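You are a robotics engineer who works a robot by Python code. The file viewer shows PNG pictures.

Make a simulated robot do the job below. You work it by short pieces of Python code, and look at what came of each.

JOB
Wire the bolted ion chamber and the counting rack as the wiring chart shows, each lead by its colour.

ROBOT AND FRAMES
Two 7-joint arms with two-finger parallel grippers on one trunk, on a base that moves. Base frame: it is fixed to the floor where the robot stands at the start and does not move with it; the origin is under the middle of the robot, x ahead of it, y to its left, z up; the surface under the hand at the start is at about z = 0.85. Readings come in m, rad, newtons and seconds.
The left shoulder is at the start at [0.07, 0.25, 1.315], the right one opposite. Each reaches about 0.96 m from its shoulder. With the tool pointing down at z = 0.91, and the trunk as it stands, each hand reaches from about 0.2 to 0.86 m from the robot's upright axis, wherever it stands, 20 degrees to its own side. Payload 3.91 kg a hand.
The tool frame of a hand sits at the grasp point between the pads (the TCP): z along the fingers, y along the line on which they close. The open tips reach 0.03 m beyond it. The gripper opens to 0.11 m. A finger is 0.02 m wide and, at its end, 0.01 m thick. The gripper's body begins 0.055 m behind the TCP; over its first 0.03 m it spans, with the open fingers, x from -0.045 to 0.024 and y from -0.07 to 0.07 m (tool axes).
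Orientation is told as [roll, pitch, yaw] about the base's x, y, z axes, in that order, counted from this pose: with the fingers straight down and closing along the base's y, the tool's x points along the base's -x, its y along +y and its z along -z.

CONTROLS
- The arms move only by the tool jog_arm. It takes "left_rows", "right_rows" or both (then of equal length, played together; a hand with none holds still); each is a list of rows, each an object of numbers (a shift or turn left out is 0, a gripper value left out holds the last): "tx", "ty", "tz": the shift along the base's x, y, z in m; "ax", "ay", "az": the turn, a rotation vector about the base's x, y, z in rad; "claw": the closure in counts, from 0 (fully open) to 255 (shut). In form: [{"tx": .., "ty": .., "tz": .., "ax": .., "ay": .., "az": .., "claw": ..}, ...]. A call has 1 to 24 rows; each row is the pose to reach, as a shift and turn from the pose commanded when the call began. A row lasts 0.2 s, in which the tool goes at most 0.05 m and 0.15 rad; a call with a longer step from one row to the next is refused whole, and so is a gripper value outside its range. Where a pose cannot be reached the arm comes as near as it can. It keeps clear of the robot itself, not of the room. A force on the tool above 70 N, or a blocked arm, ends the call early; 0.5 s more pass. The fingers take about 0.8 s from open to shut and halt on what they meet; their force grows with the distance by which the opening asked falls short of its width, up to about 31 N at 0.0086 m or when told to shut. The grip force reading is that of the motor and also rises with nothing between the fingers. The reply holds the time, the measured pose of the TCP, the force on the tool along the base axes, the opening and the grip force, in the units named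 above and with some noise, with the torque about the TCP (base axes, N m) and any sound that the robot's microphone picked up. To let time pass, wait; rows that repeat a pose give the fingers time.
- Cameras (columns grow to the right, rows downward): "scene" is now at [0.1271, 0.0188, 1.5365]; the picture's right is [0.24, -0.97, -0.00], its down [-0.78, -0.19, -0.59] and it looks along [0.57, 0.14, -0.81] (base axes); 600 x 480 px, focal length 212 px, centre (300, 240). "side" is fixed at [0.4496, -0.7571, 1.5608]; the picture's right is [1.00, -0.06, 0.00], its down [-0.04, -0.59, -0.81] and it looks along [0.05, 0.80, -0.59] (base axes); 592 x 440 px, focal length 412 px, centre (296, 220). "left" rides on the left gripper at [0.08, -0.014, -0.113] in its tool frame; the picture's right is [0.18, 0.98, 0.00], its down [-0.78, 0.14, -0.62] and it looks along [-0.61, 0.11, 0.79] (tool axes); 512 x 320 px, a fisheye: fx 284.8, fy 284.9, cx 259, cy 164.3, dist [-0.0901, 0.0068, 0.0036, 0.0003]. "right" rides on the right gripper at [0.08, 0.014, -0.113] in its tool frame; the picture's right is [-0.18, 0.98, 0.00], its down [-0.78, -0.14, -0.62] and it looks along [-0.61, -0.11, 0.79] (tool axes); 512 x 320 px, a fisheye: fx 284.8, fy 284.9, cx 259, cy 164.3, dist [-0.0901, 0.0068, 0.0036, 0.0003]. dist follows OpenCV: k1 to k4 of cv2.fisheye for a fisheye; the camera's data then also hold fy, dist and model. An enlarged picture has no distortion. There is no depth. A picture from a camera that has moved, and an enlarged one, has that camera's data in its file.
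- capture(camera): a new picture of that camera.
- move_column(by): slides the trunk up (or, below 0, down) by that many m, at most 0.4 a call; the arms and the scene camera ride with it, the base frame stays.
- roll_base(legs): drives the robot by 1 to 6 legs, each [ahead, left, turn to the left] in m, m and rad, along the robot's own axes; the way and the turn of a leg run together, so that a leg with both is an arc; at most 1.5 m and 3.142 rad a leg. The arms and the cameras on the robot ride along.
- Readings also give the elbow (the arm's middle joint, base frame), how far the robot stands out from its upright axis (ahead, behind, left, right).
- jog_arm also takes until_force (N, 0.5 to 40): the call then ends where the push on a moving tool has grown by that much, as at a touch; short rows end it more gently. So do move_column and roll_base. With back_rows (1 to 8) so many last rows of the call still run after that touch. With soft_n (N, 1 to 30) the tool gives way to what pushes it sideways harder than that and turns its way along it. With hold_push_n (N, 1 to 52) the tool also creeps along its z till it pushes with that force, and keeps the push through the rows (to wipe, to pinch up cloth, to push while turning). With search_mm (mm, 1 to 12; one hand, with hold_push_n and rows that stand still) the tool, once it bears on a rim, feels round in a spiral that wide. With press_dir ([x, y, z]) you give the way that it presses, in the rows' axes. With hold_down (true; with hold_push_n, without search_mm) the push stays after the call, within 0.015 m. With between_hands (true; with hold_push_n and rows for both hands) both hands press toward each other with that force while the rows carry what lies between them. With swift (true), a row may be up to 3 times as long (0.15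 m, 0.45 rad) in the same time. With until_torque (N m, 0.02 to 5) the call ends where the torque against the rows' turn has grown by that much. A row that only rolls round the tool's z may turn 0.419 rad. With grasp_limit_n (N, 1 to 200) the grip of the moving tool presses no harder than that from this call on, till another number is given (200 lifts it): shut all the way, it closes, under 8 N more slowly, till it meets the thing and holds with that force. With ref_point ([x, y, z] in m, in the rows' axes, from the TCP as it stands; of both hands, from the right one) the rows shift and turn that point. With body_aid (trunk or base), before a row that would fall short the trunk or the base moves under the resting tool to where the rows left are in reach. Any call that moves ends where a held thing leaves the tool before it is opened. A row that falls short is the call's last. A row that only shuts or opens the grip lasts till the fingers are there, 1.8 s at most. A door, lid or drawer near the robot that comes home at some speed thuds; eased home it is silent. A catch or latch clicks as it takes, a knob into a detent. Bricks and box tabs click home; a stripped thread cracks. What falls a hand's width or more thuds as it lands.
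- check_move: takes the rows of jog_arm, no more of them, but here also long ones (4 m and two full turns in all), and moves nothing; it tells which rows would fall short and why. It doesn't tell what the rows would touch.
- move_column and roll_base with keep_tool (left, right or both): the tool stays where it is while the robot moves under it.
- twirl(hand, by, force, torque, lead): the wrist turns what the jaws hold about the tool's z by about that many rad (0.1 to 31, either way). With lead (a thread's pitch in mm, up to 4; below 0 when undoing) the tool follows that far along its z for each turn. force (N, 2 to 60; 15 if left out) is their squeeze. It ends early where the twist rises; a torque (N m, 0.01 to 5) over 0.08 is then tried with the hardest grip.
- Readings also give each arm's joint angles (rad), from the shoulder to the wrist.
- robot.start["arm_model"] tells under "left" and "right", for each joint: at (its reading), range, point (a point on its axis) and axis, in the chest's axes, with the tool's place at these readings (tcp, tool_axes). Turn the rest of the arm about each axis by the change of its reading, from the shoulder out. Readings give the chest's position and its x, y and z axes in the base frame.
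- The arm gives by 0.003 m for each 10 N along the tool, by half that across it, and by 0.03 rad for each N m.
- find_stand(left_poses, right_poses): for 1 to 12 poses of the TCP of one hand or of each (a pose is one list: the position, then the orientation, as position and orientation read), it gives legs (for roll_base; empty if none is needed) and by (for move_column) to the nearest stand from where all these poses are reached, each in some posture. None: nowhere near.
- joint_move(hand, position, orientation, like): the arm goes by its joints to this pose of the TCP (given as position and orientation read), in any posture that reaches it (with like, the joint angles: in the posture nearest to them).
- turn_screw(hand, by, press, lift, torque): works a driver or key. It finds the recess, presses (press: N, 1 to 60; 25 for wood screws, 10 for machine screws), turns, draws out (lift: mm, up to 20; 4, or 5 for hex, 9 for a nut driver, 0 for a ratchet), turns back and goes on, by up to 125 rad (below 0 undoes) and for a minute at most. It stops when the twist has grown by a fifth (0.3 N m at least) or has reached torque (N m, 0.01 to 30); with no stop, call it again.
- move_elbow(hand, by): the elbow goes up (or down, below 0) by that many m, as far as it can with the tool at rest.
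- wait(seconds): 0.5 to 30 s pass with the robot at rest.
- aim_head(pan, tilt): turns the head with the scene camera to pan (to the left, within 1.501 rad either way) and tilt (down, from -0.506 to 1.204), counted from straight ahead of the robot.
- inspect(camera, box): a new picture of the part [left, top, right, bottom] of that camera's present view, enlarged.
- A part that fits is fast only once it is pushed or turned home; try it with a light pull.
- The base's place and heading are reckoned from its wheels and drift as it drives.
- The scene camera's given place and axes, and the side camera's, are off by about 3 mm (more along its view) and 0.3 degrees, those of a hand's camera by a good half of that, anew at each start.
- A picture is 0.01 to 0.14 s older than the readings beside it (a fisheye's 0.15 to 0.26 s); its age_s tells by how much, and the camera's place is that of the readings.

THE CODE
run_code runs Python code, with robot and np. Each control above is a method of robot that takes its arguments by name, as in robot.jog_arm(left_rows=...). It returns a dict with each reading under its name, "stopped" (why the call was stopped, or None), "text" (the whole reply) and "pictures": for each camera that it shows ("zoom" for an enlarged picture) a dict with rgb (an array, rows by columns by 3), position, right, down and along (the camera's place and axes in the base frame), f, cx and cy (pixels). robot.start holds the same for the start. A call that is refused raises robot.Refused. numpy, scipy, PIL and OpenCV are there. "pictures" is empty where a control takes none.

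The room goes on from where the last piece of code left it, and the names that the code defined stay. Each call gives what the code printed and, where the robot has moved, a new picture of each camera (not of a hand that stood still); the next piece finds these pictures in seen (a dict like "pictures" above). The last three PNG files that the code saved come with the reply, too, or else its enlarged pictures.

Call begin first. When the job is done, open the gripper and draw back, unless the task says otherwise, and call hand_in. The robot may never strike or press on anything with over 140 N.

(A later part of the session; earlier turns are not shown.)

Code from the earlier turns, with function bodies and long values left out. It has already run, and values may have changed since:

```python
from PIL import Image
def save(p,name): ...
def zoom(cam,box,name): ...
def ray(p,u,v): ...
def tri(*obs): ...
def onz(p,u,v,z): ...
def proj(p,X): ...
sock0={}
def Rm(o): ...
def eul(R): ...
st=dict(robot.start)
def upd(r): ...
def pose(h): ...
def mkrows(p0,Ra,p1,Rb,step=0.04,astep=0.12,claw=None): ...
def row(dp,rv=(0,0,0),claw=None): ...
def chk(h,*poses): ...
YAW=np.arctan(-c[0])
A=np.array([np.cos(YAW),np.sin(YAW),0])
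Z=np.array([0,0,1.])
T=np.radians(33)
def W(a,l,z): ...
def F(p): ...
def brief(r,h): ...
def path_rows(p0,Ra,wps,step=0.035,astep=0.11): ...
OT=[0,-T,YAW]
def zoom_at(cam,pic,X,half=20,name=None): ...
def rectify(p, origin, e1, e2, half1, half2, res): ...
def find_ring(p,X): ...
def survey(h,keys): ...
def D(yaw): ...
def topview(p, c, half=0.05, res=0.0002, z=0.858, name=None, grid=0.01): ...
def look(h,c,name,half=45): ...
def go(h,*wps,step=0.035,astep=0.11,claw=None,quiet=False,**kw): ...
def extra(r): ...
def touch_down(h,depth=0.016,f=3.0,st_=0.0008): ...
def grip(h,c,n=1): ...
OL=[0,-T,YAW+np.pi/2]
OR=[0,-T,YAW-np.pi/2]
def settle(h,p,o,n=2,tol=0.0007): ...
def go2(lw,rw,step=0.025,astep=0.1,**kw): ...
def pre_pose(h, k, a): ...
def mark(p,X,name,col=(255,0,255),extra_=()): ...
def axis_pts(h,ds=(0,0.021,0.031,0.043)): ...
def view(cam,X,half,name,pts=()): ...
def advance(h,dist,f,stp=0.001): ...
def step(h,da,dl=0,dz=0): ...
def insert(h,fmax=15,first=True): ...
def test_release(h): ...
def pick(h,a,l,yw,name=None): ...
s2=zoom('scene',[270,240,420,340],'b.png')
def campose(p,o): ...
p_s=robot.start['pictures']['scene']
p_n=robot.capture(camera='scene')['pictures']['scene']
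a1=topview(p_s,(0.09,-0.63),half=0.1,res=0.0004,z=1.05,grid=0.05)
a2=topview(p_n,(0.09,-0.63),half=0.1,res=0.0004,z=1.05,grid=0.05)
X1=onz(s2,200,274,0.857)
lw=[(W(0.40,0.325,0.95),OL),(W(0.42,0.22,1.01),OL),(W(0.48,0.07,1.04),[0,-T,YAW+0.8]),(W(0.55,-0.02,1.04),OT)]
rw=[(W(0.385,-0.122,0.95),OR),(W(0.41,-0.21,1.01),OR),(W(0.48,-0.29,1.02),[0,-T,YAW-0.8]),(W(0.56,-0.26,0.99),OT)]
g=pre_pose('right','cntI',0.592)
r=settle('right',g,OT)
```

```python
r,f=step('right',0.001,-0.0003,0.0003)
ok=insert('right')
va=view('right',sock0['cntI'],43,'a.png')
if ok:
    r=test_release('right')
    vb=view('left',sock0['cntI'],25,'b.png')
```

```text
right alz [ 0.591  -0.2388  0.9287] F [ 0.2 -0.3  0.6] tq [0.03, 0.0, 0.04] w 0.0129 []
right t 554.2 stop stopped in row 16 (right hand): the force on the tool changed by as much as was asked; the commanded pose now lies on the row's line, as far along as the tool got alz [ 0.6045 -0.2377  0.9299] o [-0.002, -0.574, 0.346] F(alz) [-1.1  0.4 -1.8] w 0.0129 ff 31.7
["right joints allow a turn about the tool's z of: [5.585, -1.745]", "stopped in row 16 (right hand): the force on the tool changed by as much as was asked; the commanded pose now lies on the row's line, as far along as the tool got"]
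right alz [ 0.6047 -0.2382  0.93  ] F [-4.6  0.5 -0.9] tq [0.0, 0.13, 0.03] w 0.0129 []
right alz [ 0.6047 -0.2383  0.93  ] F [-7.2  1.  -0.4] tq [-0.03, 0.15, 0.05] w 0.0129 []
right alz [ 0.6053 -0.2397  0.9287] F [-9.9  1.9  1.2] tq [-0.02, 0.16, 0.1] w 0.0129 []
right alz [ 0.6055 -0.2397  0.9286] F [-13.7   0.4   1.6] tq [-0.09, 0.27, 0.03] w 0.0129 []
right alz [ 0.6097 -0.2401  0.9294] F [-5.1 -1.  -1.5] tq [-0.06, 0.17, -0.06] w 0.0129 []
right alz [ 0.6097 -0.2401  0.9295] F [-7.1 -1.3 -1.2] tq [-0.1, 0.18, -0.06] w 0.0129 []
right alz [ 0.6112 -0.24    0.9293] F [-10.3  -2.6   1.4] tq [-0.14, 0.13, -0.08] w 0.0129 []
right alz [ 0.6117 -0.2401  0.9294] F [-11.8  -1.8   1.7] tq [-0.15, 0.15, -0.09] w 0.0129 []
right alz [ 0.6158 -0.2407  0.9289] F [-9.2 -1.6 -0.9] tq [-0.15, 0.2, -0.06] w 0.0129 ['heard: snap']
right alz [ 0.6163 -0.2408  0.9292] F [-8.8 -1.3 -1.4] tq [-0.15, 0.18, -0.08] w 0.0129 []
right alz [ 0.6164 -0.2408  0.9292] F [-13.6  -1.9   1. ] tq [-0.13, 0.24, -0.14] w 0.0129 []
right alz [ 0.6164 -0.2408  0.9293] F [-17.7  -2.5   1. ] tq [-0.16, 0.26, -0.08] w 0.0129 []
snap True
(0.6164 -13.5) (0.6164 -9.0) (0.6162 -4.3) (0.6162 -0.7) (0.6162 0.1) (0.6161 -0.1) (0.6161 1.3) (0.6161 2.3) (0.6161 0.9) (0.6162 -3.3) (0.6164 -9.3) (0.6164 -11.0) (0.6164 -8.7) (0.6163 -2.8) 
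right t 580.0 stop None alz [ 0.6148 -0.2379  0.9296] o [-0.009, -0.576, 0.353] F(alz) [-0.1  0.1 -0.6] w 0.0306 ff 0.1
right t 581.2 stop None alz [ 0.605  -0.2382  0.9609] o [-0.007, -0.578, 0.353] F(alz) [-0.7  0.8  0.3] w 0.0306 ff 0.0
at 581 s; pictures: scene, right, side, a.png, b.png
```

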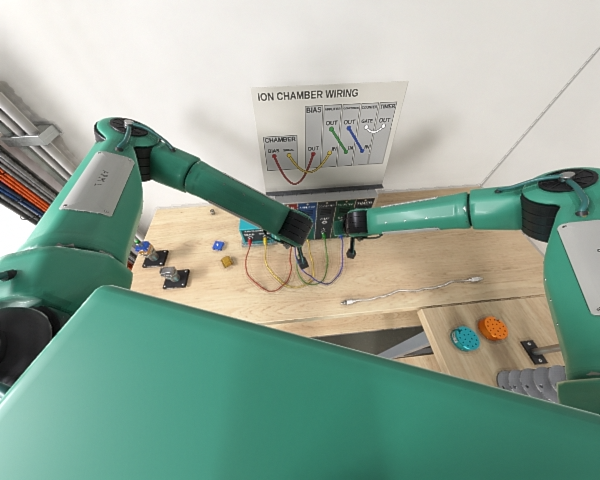

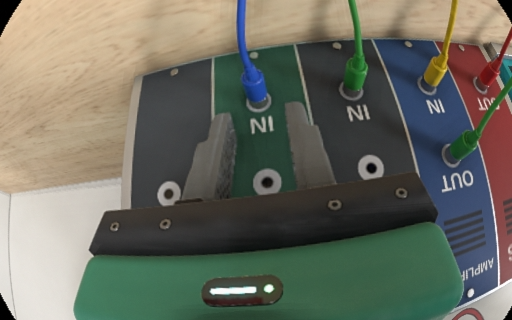

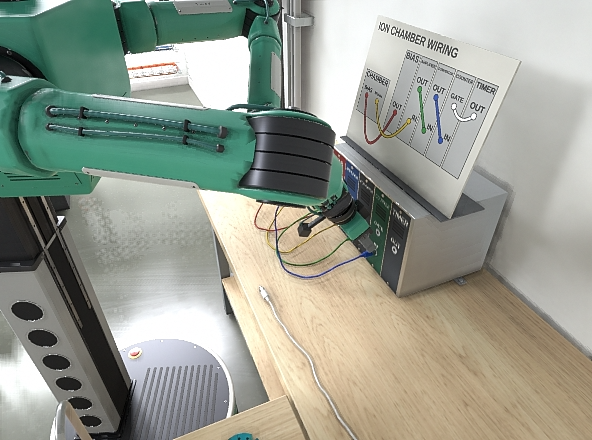

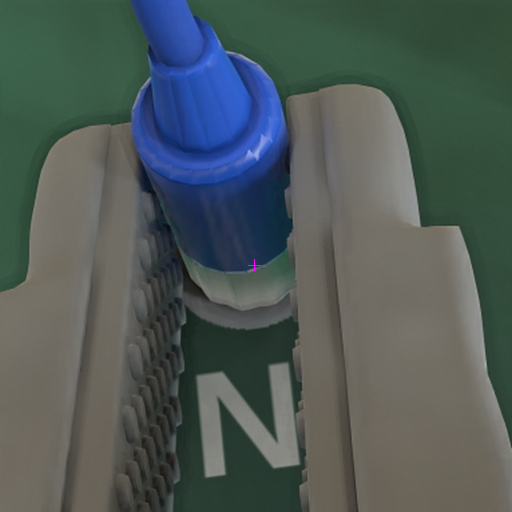

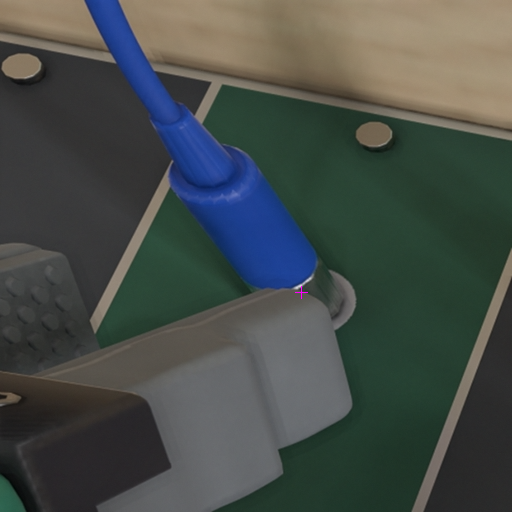

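```python
r=go('right',(W(0.575,-0.27,1.01),OT),(W(0.55,-0.365,1.03),OT),step=0.02); print(F(r['right_elbow']))
g=pre_pose('left','conO',0.592)+W(0,-0.0005,0.0004); print(F(g))
r=go('left',(g-0.03*A+0.035*Z,OT),(g,OT),step=0.015)
r=settle('left',g,OT); brief(r,'left')
va=view('left',sock0['conO'],43,'a.png',axis_pts('left'))
vb=view('right',sock0['conO'],30,'b.png',axis_pts('left'))
```

```text
right t 583.8 stop None alz [ 0.5504 -0.3665  1.0284] o [0.002, -0.576, 0.346] F(alz) [-0.1  0.4 -0.4] w 0.0306 ff 0.0
[ 0.2124 -0.5858  1.3843]
[ 0.592  -0.173   0.9894]
left t 587.5 stop None alz [ 0.5924 -0.1736  0.9919] o [0.003, -0.58, 0.346] F(alz) [-0.8  0.2 -0.5] w 0.0127 ff 31.3
left t 589.5 stop None alz [ 0.5924 -0.1727  0.9897] o [-0.007, -0.569, 0.347] F(alz) [ 0.2  0.5 -0.8] w 0.0127 ff 30.6
at 590 s; pictures: scene, right, left, side, a.png, b.png
```

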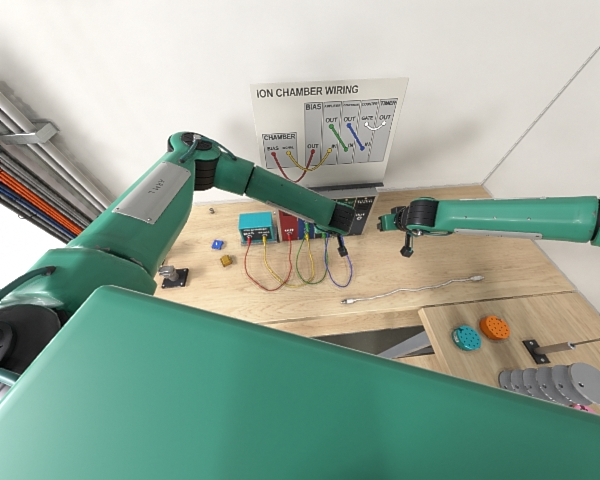

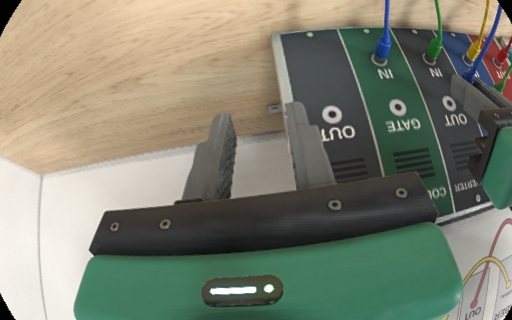

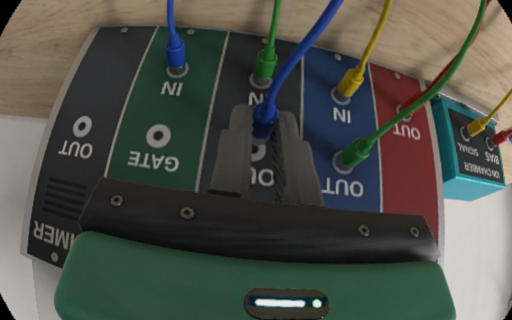

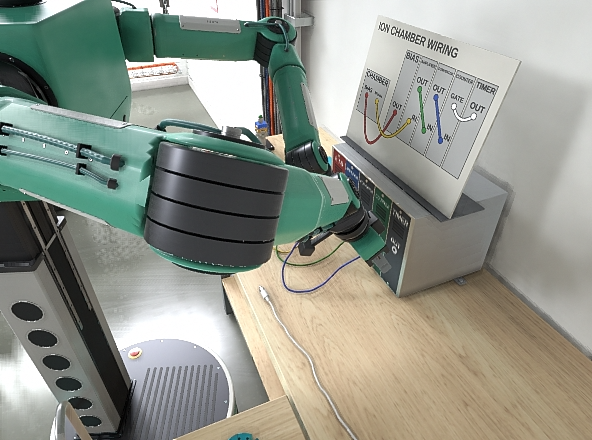

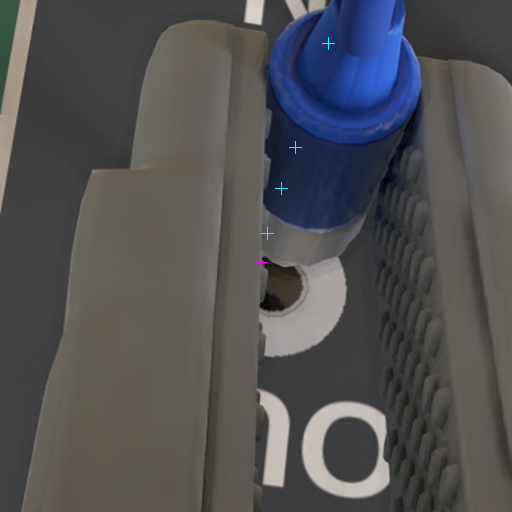

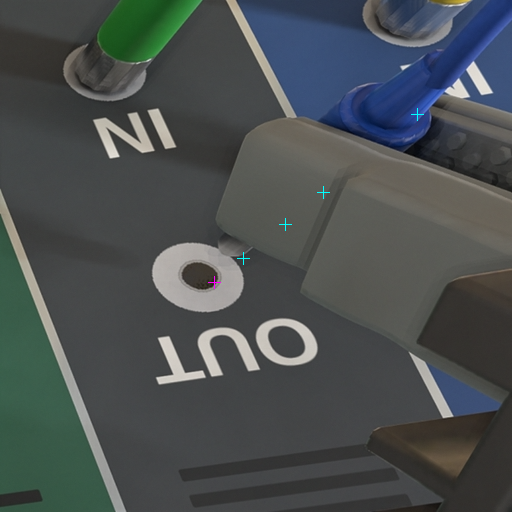

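```python
r,f=step('left',0.001,0.0005,0.0007)
ok=insert('left')
va=view('left',sock0['conO'],43,'a.png')
if ok:
    r=test_release('left')
    vb=view('right',sock0['conO'],25,'b.png')
```

```text
left alz [ 0.5928 -0.172   0.9907] F [-0.  -0.1 -0.9] tq [0.02, 0.03, 0.0] w 0.0127 []
left t 593.9 stop stopped in row 15 (left hand): the force on the tool changed by as much as was asked; the commanded pose now lies on the row's line, as far along as the tool got alz [ 0.604  -0.1723  0.9901] o [-0.006, -0.566, 0.346] F(alz) [-0.6 -0.4 -0.8] w 0.0127 ff 31.3
["left joints allow a turn about the tool's z of: [2.094, -4.712]", "stopped in row 15 (left hand): the force on the tool changed by as much as was asked; the commanded pose now lies on the row's line, as far along as the tool got"]
left alz [ 0.6042 -0.1722  0.9902] F [-4.3 -1.  -0.3] tq [-0.08, 0.07, -0.05] w 0.0127 []
left alz [ 0.606  -0.1723  0.9904] F [-4.  -1.5 -1. ] tq [-0.06, 0.07, -0.04] w 0.0127 []
left alz [ 0.6082 -0.1719  0.9908] F [-6.6 -0.2  0. ] tq [-0.07, 0.16, -0.02] w 0.0127 []
left alz [ 0.6085 -0.1719  0.9909] F [-7.7 -0.7 -0.1] tq [-0.05, 0.18, 0.0] w 0.0127 []
left alz [ 0.6087 -0.1728  0.9914] F [-9.7  1.3  0.1] tq [-0.04, 0.24, 0.03] w 0.0127 []
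left alz [ 0.6092 -0.1726  0.9915] F [-11.6  -0.8  -1.1] tq [-0.12, 0.24, -0.04] w 0.0127 []
left alz [ 0.6114 -0.1719  0.991 ] F [-10.3  -0.6  -0.5] tq [-0.14, 0.22, -0.04] w 0.0127 []
left alz [ 0.6135 -0.1715  0.9911] F [-11.1   0.8  -0.3] tq [-0.04, 0.28, 0.06] w 0.0127 ['heard: snap']
left alz [ 0.6136 -0.1713  0.9912] F [-10.9  -1.4  -3.2] tq [-0.12, 0.31, 0.01] w 0.0127 []
left alz [ 0.6137 -0.1714  0.9912] F [-16.    0.8  -0.5] tq [-0.13, 0.37, 0.01] w 0.0127 []
snap True
(0.6136 -11.6) (0.6135 -7.6) (0.6134 -4.3) (0.6133 -1.5) (0.6134 -1.8) (0.6133 -0.4) (0.6133 1.2) (0.6133 1.6) (0.6132 3.8) (0.6133 -0.7) (0.6133 -4.1) (0.6135 -8.1) (0.6135 -10.1) (0.6122 -12.0) (0.6122 -7.6) (0.6122 -2.6) 
left t 619.1 stop None alz [ 0.6121 -0.1711  0.99  ] o [-0.011, -0.561, 0.34] F(alz) [-0.  -0.4  0.3] w 0.0307 ff 0.1
left t 620.3 stop None alz [ 0.6025 -0.1691  1.0215] o [-0.012, -0.568, 0.351] F(alz) [-1.5  1.  -0.8] w 0.0307 ff 0.0
at 620 s; pictures: scene, left, side, a.png, b.png
```

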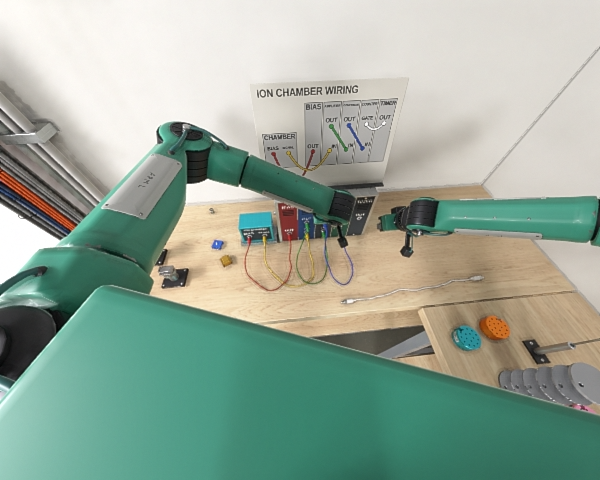

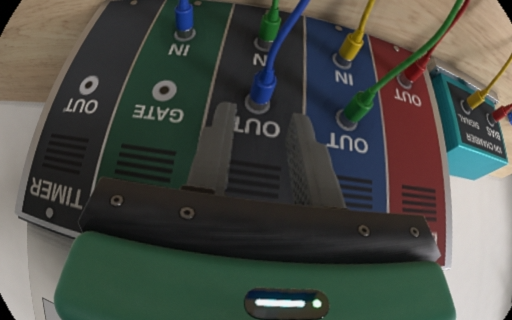

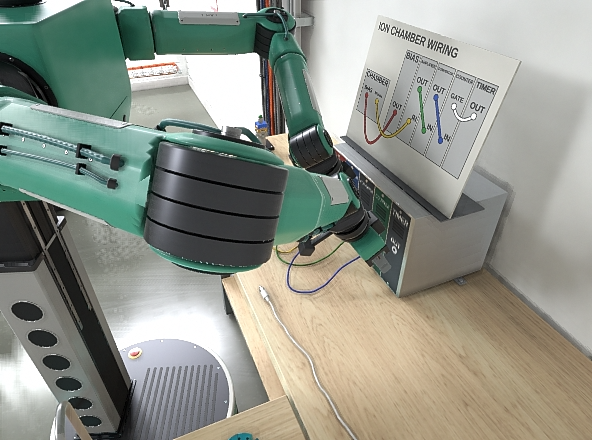

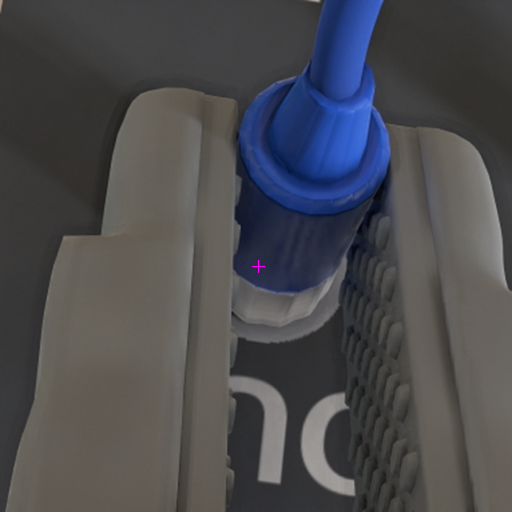

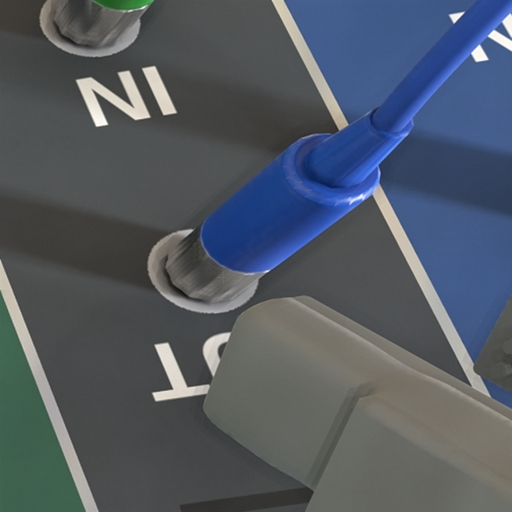

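```python
ROD=W(0.085,-0.657,1.29)
def rod_d():
    e=np.array(st['right_elbow']); q=ROD.copy(); q[2]=min(e[2],1.29); return round(float(np.linalg.norm(e-q)),3)
r=go('right',(W(0.55,-0.40,1.12),OT)); print(F(r['right_elbow']),rod_d())
r=go('right',(W(0.57,-0.52,1.15),[0,-T,YAW-0.6])); print(F(r['right_elbow']),rod_d())
r=go('right',(W(0.57,-0.62,1.12),OR)); print(F(r['right_elbow']),rod_d())
s2=zoom('scene',[320,270,390,325],'b.png'); topview(s2,(0.37,-0.21),name='c.png')
wps=[(W(0.56,-0.165,1.06),OT),(W(0.45,-0.17,1.04),[0,-T,YAW+0.8]),(W(0.37,-0.22,0.99),OL),(W(0.37,-0.225,0.94),OL)]
print(chk('left',*wps,(W(0.37,-0.225,0.878),[0,-T,YAW+1.7])))
r=go('left',*wps); robot.wait(seconds=0.5)
pl=look('left',(0.37,-0.21),'a.png')
```

```text
right t 621.9 stop None alz [ 0.5498 -0.3996  1.1199] o [0.002, -0.578, 0.346] F(alz) [-0.6 -0.2  0.3] w 0.0306 ff 0.0
[ 0.1749 -0.5974  1.4428] 0.187
right t 623.6 stop None alz [ 0.5705 -0.5211  1.151 ] o [0.004, -0.568, -0.256] F(alz) [-0.3 -0.1 -0.3] w 0.0306 ff 0.1
[ 0.1676 -0.6024  1.447 ] 0.186
right t 625.9 stop None alz [ 0.569  -0.6191  1.118 ] o [-0.008, -0.58, -1.223] F(alz) [-0.4 -0.1 -0.4] w 0.0306 ff 0.0
[ 0.2271 -0.5702  1.4165] 0.209
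every row is in reach
left t 630.2 stop None alz [ 0.3699 -0.2237  0.9384] o [0.003, -0.577, 1.913] F(alz) [ 0.7  0.3 -0.5] w 0.0307 ff 0.0
at 631 s; pictures: scene, right, left, side, b.png, c.png, a.png
```

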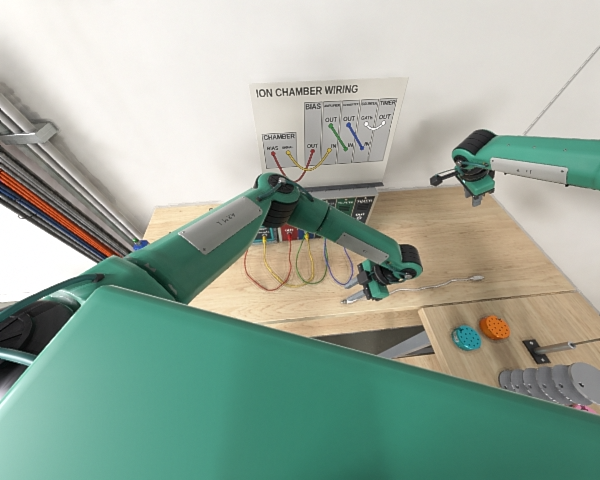

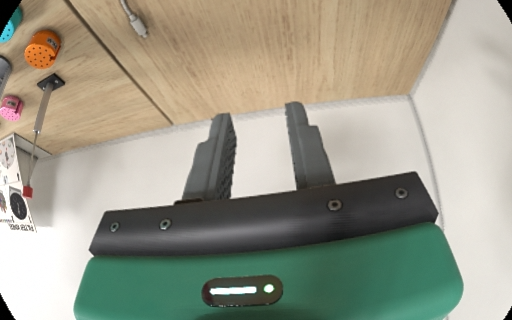

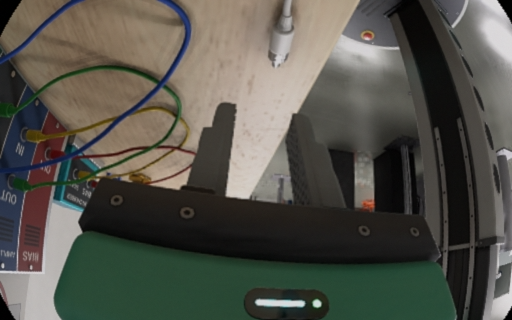

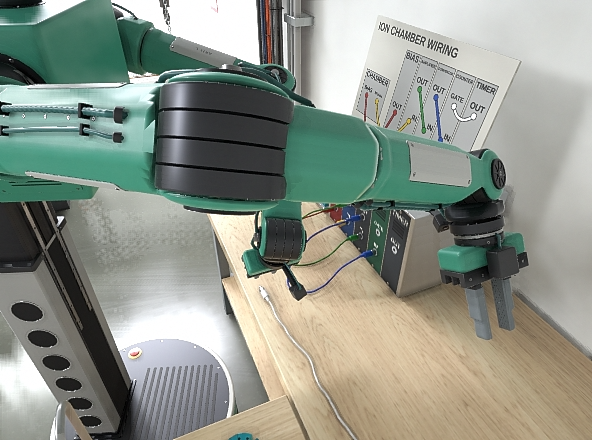

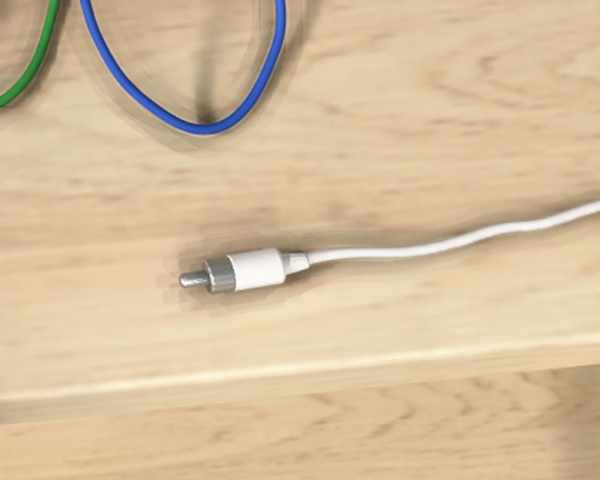

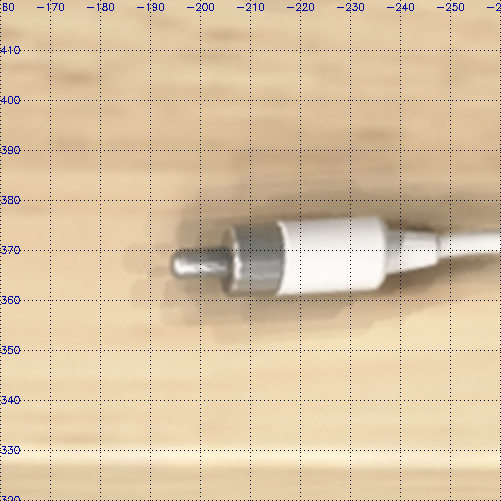

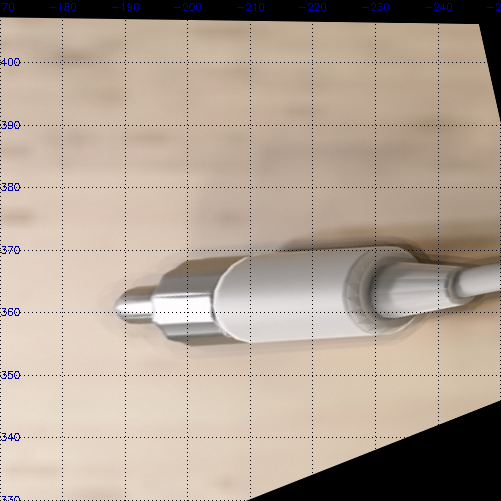

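```python
pl=pick('left',0.3642,-0.233,YAW+np.radians(93.5),'a.png')
r=go('left',(W(0.37,-0.225,0.893),OL),(W(0.385,-0.10,0.893),OL),(W(0.385,0.13,0.893),OL),step=0.012)
print(r['left_joint angles'])
s2=zoom('scene',[330,255,440,335],'b.png'); topview(s2,(0.39,-0.34),half=0.06,res=0.00025,name='c.png')
```

```text
left t 633.0 stop None alz [ 0.3668 -0.233   0.8879] o [0.004, -0.578, 1.976] F(alz) [-0.   0.2 -0.3] w 0.0307 ff 0.0
left t 635.9 stop stopped in row 12 (left hand): the force on the tool changed by as much as was asked; the commanded pose now lies on the row's line, as far along as the tool got alz [ 0.3644 -0.2336  0.8812] o [0.004, -0.578, 1.976] F(alz) [ 0.1 -0.8  0.9] w 0.0307 ff 0.0
left t 636.9 stop None alz [ 0.3648 -0.2334  0.8813] o [-0.007, -0.578, 1.982] F(alz) [-0.4 -0.7 -0.7] w 0.0125 ff 31.0
left t 644.9 stop None alz [0.3837 0.1315 0.8926] o [0.0, -0.57, 1.922] F(alz) [ 0.1 -0.8  0.6] w 0.0125 ff 31.0
[1.283, 0.627, -2.206, 2.098, -1.99, 1.564, 0.449]
at 645 s; pictures: scene, left, side, a.png, b.png, c.png
```

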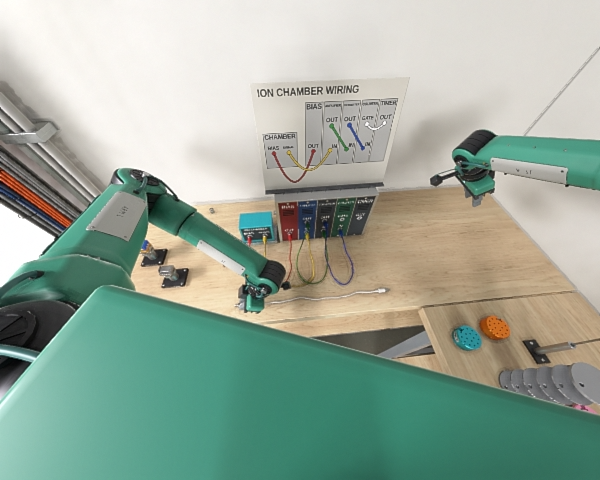

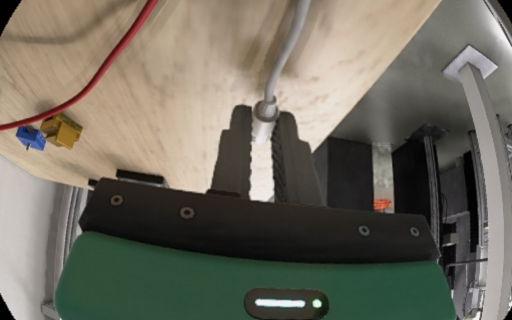

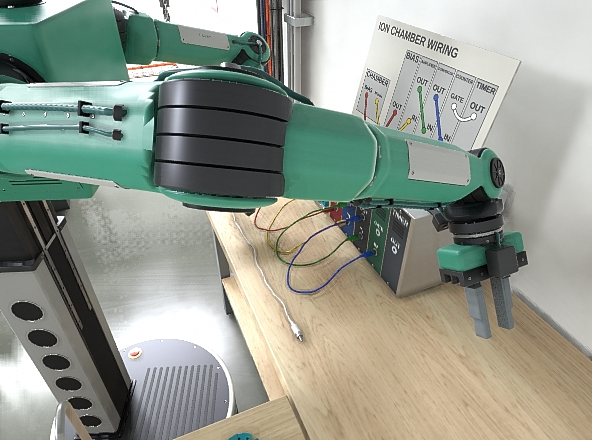

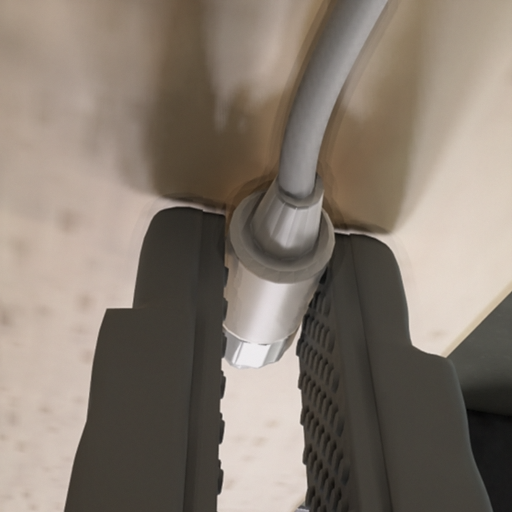

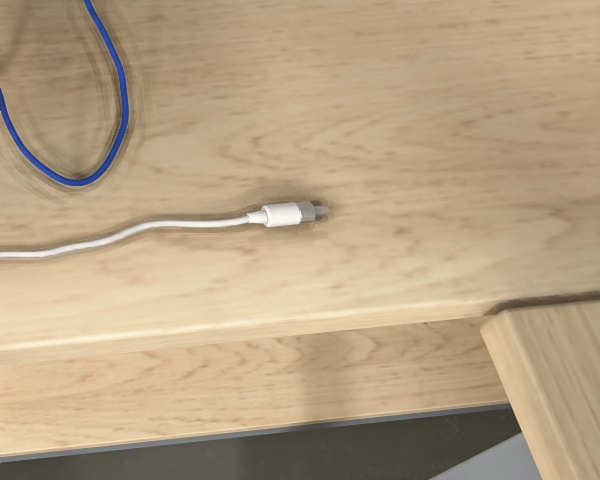

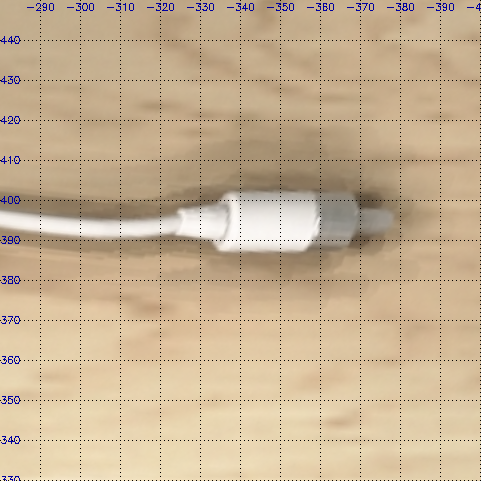

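```python
r=go('right',(W(0.47,-0.42,1.12),OR)); print(F(r['right_elbow']),rod_d())
r=go('right',(W(0.392,-0.33,1.05),OR),(W(0.392,-0.33,0.94),OR)); print(F(r['right_elbow']),rod_d())
robot.wait(seconds=0.5)
pr=look('right',(0.392,-0.345),'a.png')
```

```text
right t 647.2 stop None alz [ 0.4711 -0.4196  1.1197] o [0.0, -0.576, -1.221] F(alz) [-0.5  0.1  0.7] w 0.0306 ff 0.1
[ 0.2386 -0.5501  1.4501] 0.246
right t 649.4 stop None alz [ 0.3916 -0.3295  0.9401] o [-0.002, -0.579, -1.222] F(alz) [-0.6 -0.7 -0.8] w 0.0306 ff 0.0
[ 0.2921 -0.509   1.3214] 0.256
at 650 s; pictures: scene, right, side, a.png
```

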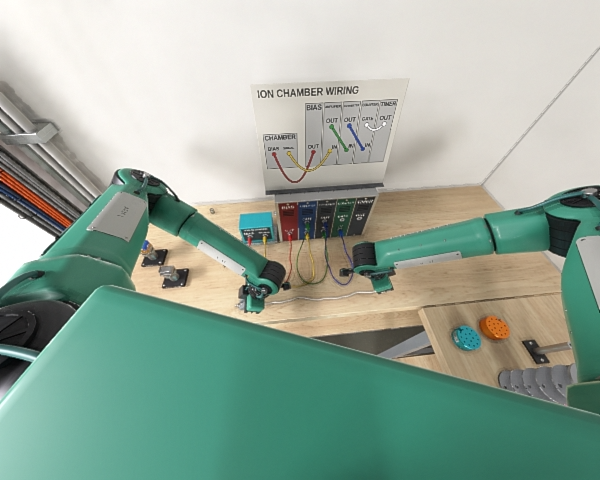

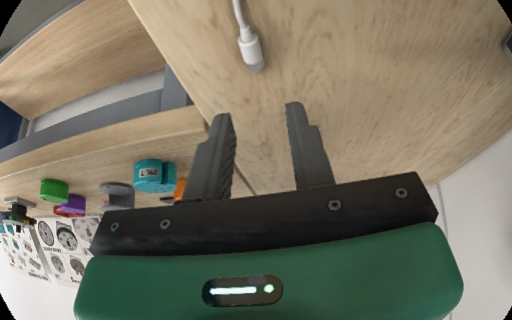

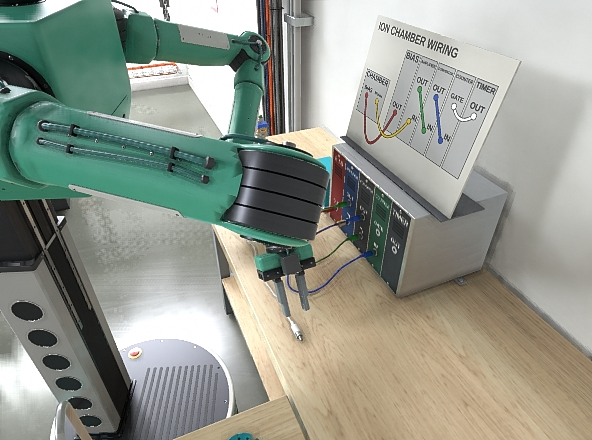

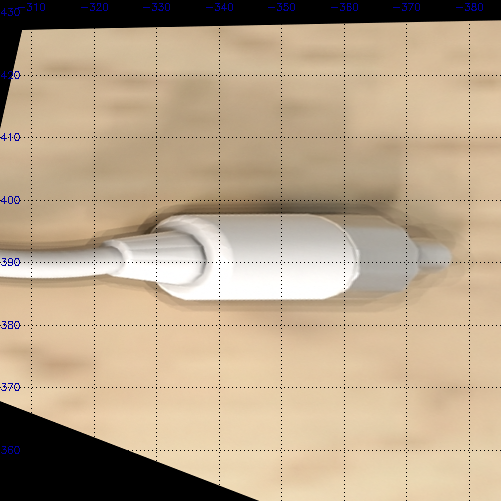

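```python
pr=pick('right',0.3908,-0.335,YAW-np.pi/2,'c.png')
lw=[(W(0.385,0.12,0.96),OL),(W(0.42,0.08,1.02),OL),(W(0.49,-0.01,1.06),[0,-T,YAW+0.8]),(W(0.55,-0.09,1.06),OT)]
rw=[(W(0.391,-0.33,0.96),OR),(W(0.42,-0.35,1.03),OR),(W(0.49,-0.35,1.06),[0,-T,YAW-0.8]),(W(0.56,-0.32,1.04),OT)]
r=go2(lw[:3],rw[:3]); print(rod_d())
r=go2(lw[3:],rw[3:]); print(rod_d())
assert np.linalg.norm(pose('left')[0]-lw[-1][0])<0.01
g=pre_pose('right','timO',0.592)+W(0,0,0.0005); print(F(g))
r=go2([(W(0.545,-0.115,1.05),OT)],[(g,OT)],step=0.015)
r=settle('right',g,OT); brief(r,'right'); print(F(r['right_elbow']),rod_d())
va=view('right',sock0['timO'],43,'a.png',axis_pts('right'))
vb=view('left',sock0['timO'],30,'b.png',axis_pts('right'))
```

```text
right t 652.3 stop None alz [ 0.3918 -0.3363  0.8875] o [0.003, -0.573, -1.229] F(alz) [ 0.5  0.2 -0.1] w 0.0306 ff 0.1
right t 655.8 stop stopped in row 15 (right hand): the force on the tool changed by as much as was asked; the commanded pose now lies on the row's line, as far along as the tool got alz [ 0.3896 -0.3356  0.8813] o [0.002, -0.573, -1.229] F(alz) [ 0.6 -0.6  0.1] w 0.0306 ff 0.1
right t 656.8 stop None alz [ 0.3896 -0.3354  0.8813] o [0.002, -0.574, -1.229] F(alz) [ 0.9 -0.8  0.6] w 0.0127 ff 31.1
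left t 661.4 stop None alz [ 0.4901 -0.0112  1.0595] o [0.003, -0.577, 1.145] F(alz) [-0.1  0.9 -0.2] w 0.0125 ff 31.3
right t 661.4 stop None alz [ 0.4889 -0.3508  1.0588] o [0.002, -0.577, -0.456] F(alz) [-0.1 -0.9 -1. ] w 0.0127 ff 30.5
0.235
left t 663.7 stop None alz [ 0.5506 -0.089   1.0595] o [-0.005, -0.575, 0.35] F(alz) [-0.7 -0.4  0.1] w 0.0125 ff 31.2
right t 663.7 stop None alz [ 0.5624 -0.3198  1.0405] o [-0.001, -0.574, 0.348] F(alz) [ 0.1 -0.7  0. ] w 0.0127 ff 30.8
0.226
[ 0.592  -0.3084  0.9895]
left t 665.1 stop None alz [ 0.5437 -0.1171  1.0509] o [0.006, -0.577, 0.342] F(alz) [-0.1 -0.1 -0.6] w 0.0125 ff 31.0
right t 665.1 stop None alz [ 0.591  -0.3079  0.9897] o [0.001, -0.573, 0.347] F(alz) [-0.7  0.6 -0.4] w 0.0127 ff 30.7
right t 667.3 stop None alz [ 0.59   -0.3093  0.9897] o [0.0, -0.578, 0.347] F(alz) [ 0.4 -0.1  0. ] w 0.0127 ff 30.8
[ 0.274  -0.5331  1.364 ] 0.238
at 667 s; pictures: scene, right, left, side, c.png, a.png, b.png
```

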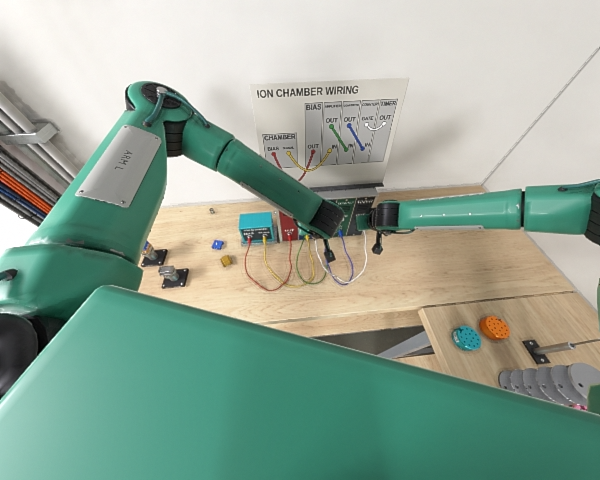

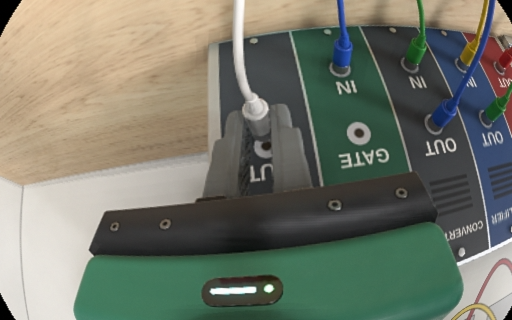

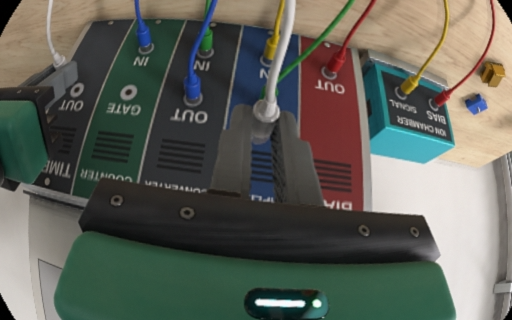

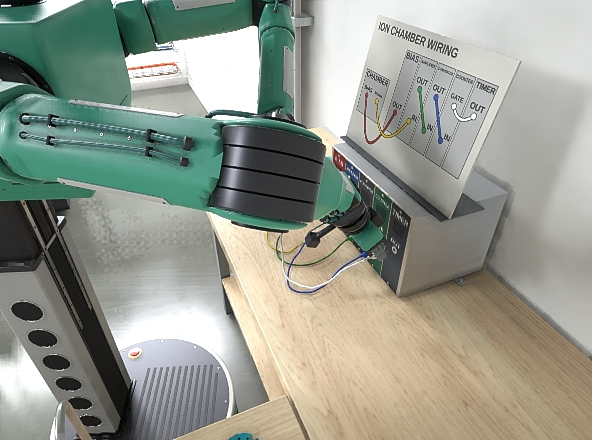

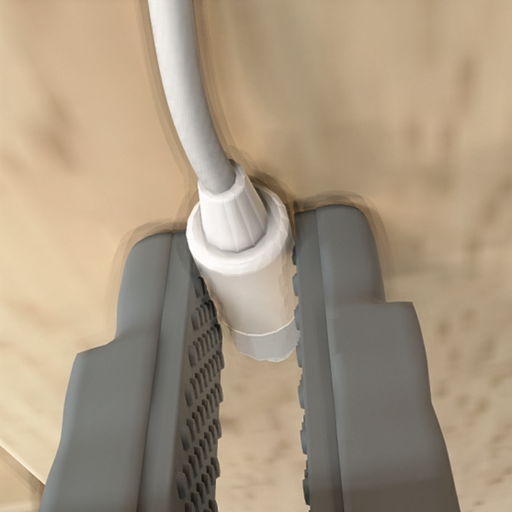

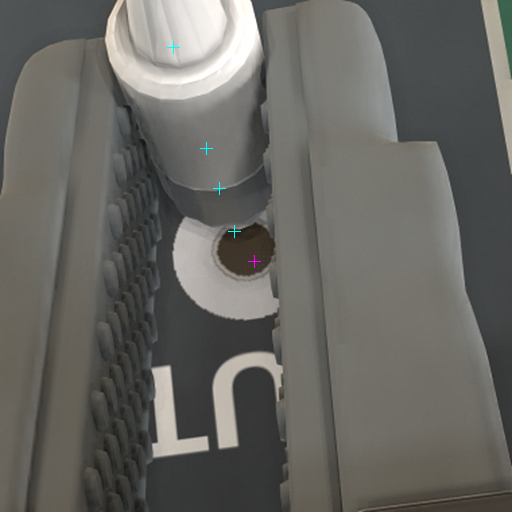

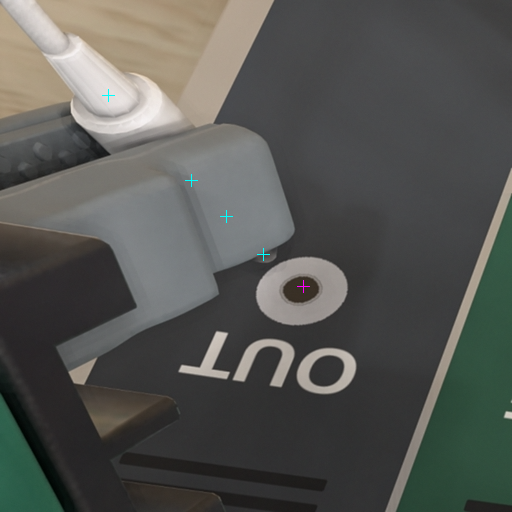

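```python
r,f=step('right',0.001,0.0,0.0)
ok=insert('right')
va=view('right',sock0['timO'],43,'a.png')
if ok:
    r=test_release('right')
    vb=view('left',sock0['timO'],25,'b.png')
print(chk('left',(W(0.62,-0.2403,0.989),OT)))
```

```text
right alz [ 0.5914 -0.3091  0.9893] F [-0.4 -0.1 -0.7] tq [0.0, 0.02, -0.03] w 0.0127 []
right t 671.7 stop None alz [ 0.6049 -0.3078  0.9891] o [0.001, -0.577, 0.348] F(alz) [-1.6 -0.6 -0.5] w 0.0127 ff 31.0
["right joints allow a turn about the tool's z of: [5.934, -1.571]"]
right alz [ 0.608  -0.3083  0.9895] F [-4.7 -0.4 -2. ] tq [-0.03, 0.15, 0.01] w 0.0127 []
right alz [ 0.6079 -0.309   0.9891] F [-4.6 -1.1 -0.1] tq [-0.04, 0.07, -0.03] w 0.0127 []
right alz [ 0.6087 -0.3085  0.9898] F [-6.  -0.4  0.5] tq [-0.06, 0.09, -0.05] w 0.0127 []
right alz [ 0.6096 -0.3105  0.9893] F [-9.2 -1.   1. ] tq [-0.04, 0.18, -0.03] w 0.0127 []
right alz [ 0.611  -0.309   0.9886] F [-10.7  -1.    1.3] tq [-0.07, 0.2, 0.01] w 0.0127 []
right alz [ 0.6139 -0.3092  0.9888] F [-7.8 -1.1  0.8] tq [-0.08, 0.16, -0.06] w 0.0127 ['heard: snap']
right alz [ 0.6153 -0.309   0.9892] F [-9.2 -1.7  0.5] tq [-0.07, 0.17, -0.07] w 0.0127 []
right alz [ 0.6157 -0.309   0.9892] F [-9.3 -0.6  0.2] tq [-0.1, 0.17, 0.0] w 0.0127 []
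right alz [ 0.6159 -0.309   0.9892] F [-13.2  -0.7   1.9] tq [-0.04, 0.21, -0.04] w 0.0127 []
right alz [ 0.6168 -0.3092  0.99  ] F [-17.8  -0.9   2.5] tq [-0.15, 0.28, -0.08] w 0.0127 []
snap True
(0.6168 -11.6) (0.6167 -6.9) (0.6166 -2.5) (0.6166 -2.7) (0.6166 -0.8) (0.6165 2.4) (0.6165 -2.6) (0.6166 -7.2) (0.6167 -9.8) (0.6168 -11.8) (0.6167 -7.5) (0.6166 -2.5) 
right t 692.4 stop None alz [ 0.6168 -0.3084  0.9891] o [-0.001, -0.577, 0.346] F(alz) [ 0.4 -0.5 -0.1] w 0.0308 ff 0.0
right t 693.7 stop None alz [ 0.6042 -0.3072  1.0197] o [-0.001, -0.577, 0.345] F(alz) [-0.1  0.3 -0.2] w 0.0308 ff 0.2
left hand would fall short: row 1 (row 1: the arm would meet the other arm; short by 0.019 m and 0.0 rad; the last pose is in reach with the trunk moved by -0.2 m; with body_aid the robot looks for a place from which the rows are in reach)
at 694 s; pictures: scene, right, side, a.png, b.png
```

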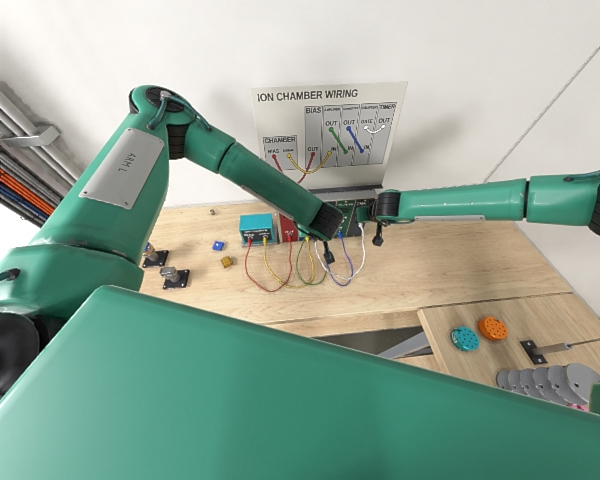

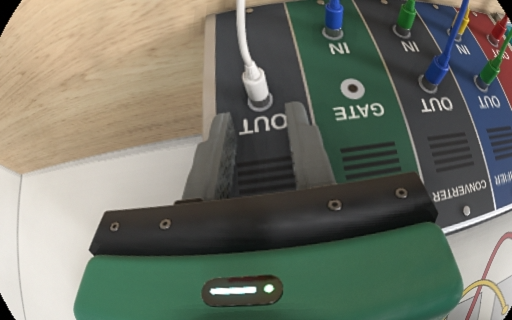

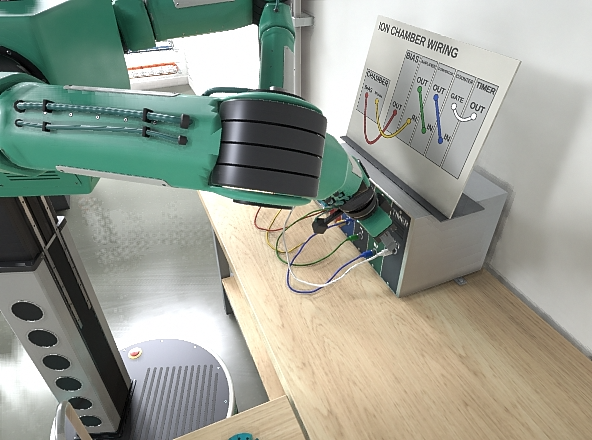

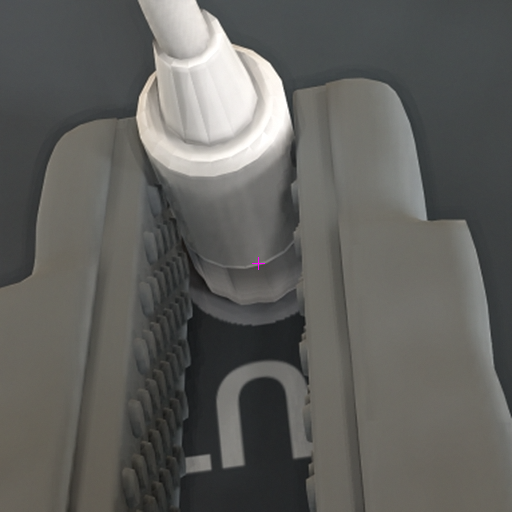

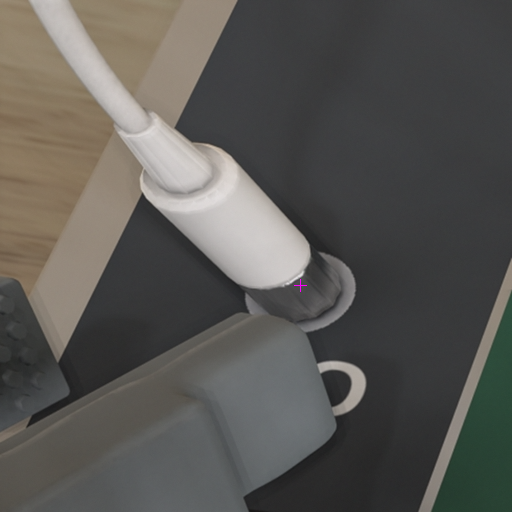

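```python
r=go('right',(W(0.585,-0.32,1.08),OT),(W(0.575,-0.38,1.09),OT),step=0.02); print(F(r['right_elbow']),rod_d())
r=go('right',(W(0.57,-0.435,1.09),[0,-T,YAW]),step=0.02); print(F(r['right_elbow']),rod_d())
g=pre_pose('left','gate',0.592)+W(0,0.0003,0.0015); print(F(g))
print(chk('left',(g+0.028*A,OT)))
r=go('left',(g-0.03*A+0.05*Z,OT),(g,OT),step=0.015)
r=settle('left',g,OT); brief(r,'left')
va=view('left',sock0['gate'],43,'a.png',axis_pts('left'))
vb=view('right',sock0['gate'],30,'b.png',axis_pts('left'))
```

```text
right t 695.8 stop None alz [ 0.5752 -0.3812  1.0866] o [-0.001, -0.577, 0.345] F(alz) [-0.5 -0.4 -0.3] w 0.0308 ff 0.1
[ 0.2074 -0.5807  1.4206] 0.195
right t 697.4 stop None alz [ 0.5704 -0.4358  1.0935] o [-0.001, -0.577, 0.345] F(alz) [ 0.1  0.2 -0.5] w 0.0308 ff 0.0
[ 0.18   -0.6057  1.4156] 0.166
[ 0.592  -0.2402  0.9905]
every row is in reach
left t 701.1 stop None alz [ 0.595  -0.2404  0.9895] o [-0.006, -0.579, 0.348] F(alz) [-0.9  0.1 -0.6] w 0.0125 ff 30.6
left t 703.5 stop None alz [ 0.5925 -0.2407  0.9919] o [-0.004, -0.57, 0.352] F(alz) [ 0.1 -0.4 -0.4] w 0.0125 ff 31.4
at 703 s; pictures: scene, right, left, side, a.png, b.png
```

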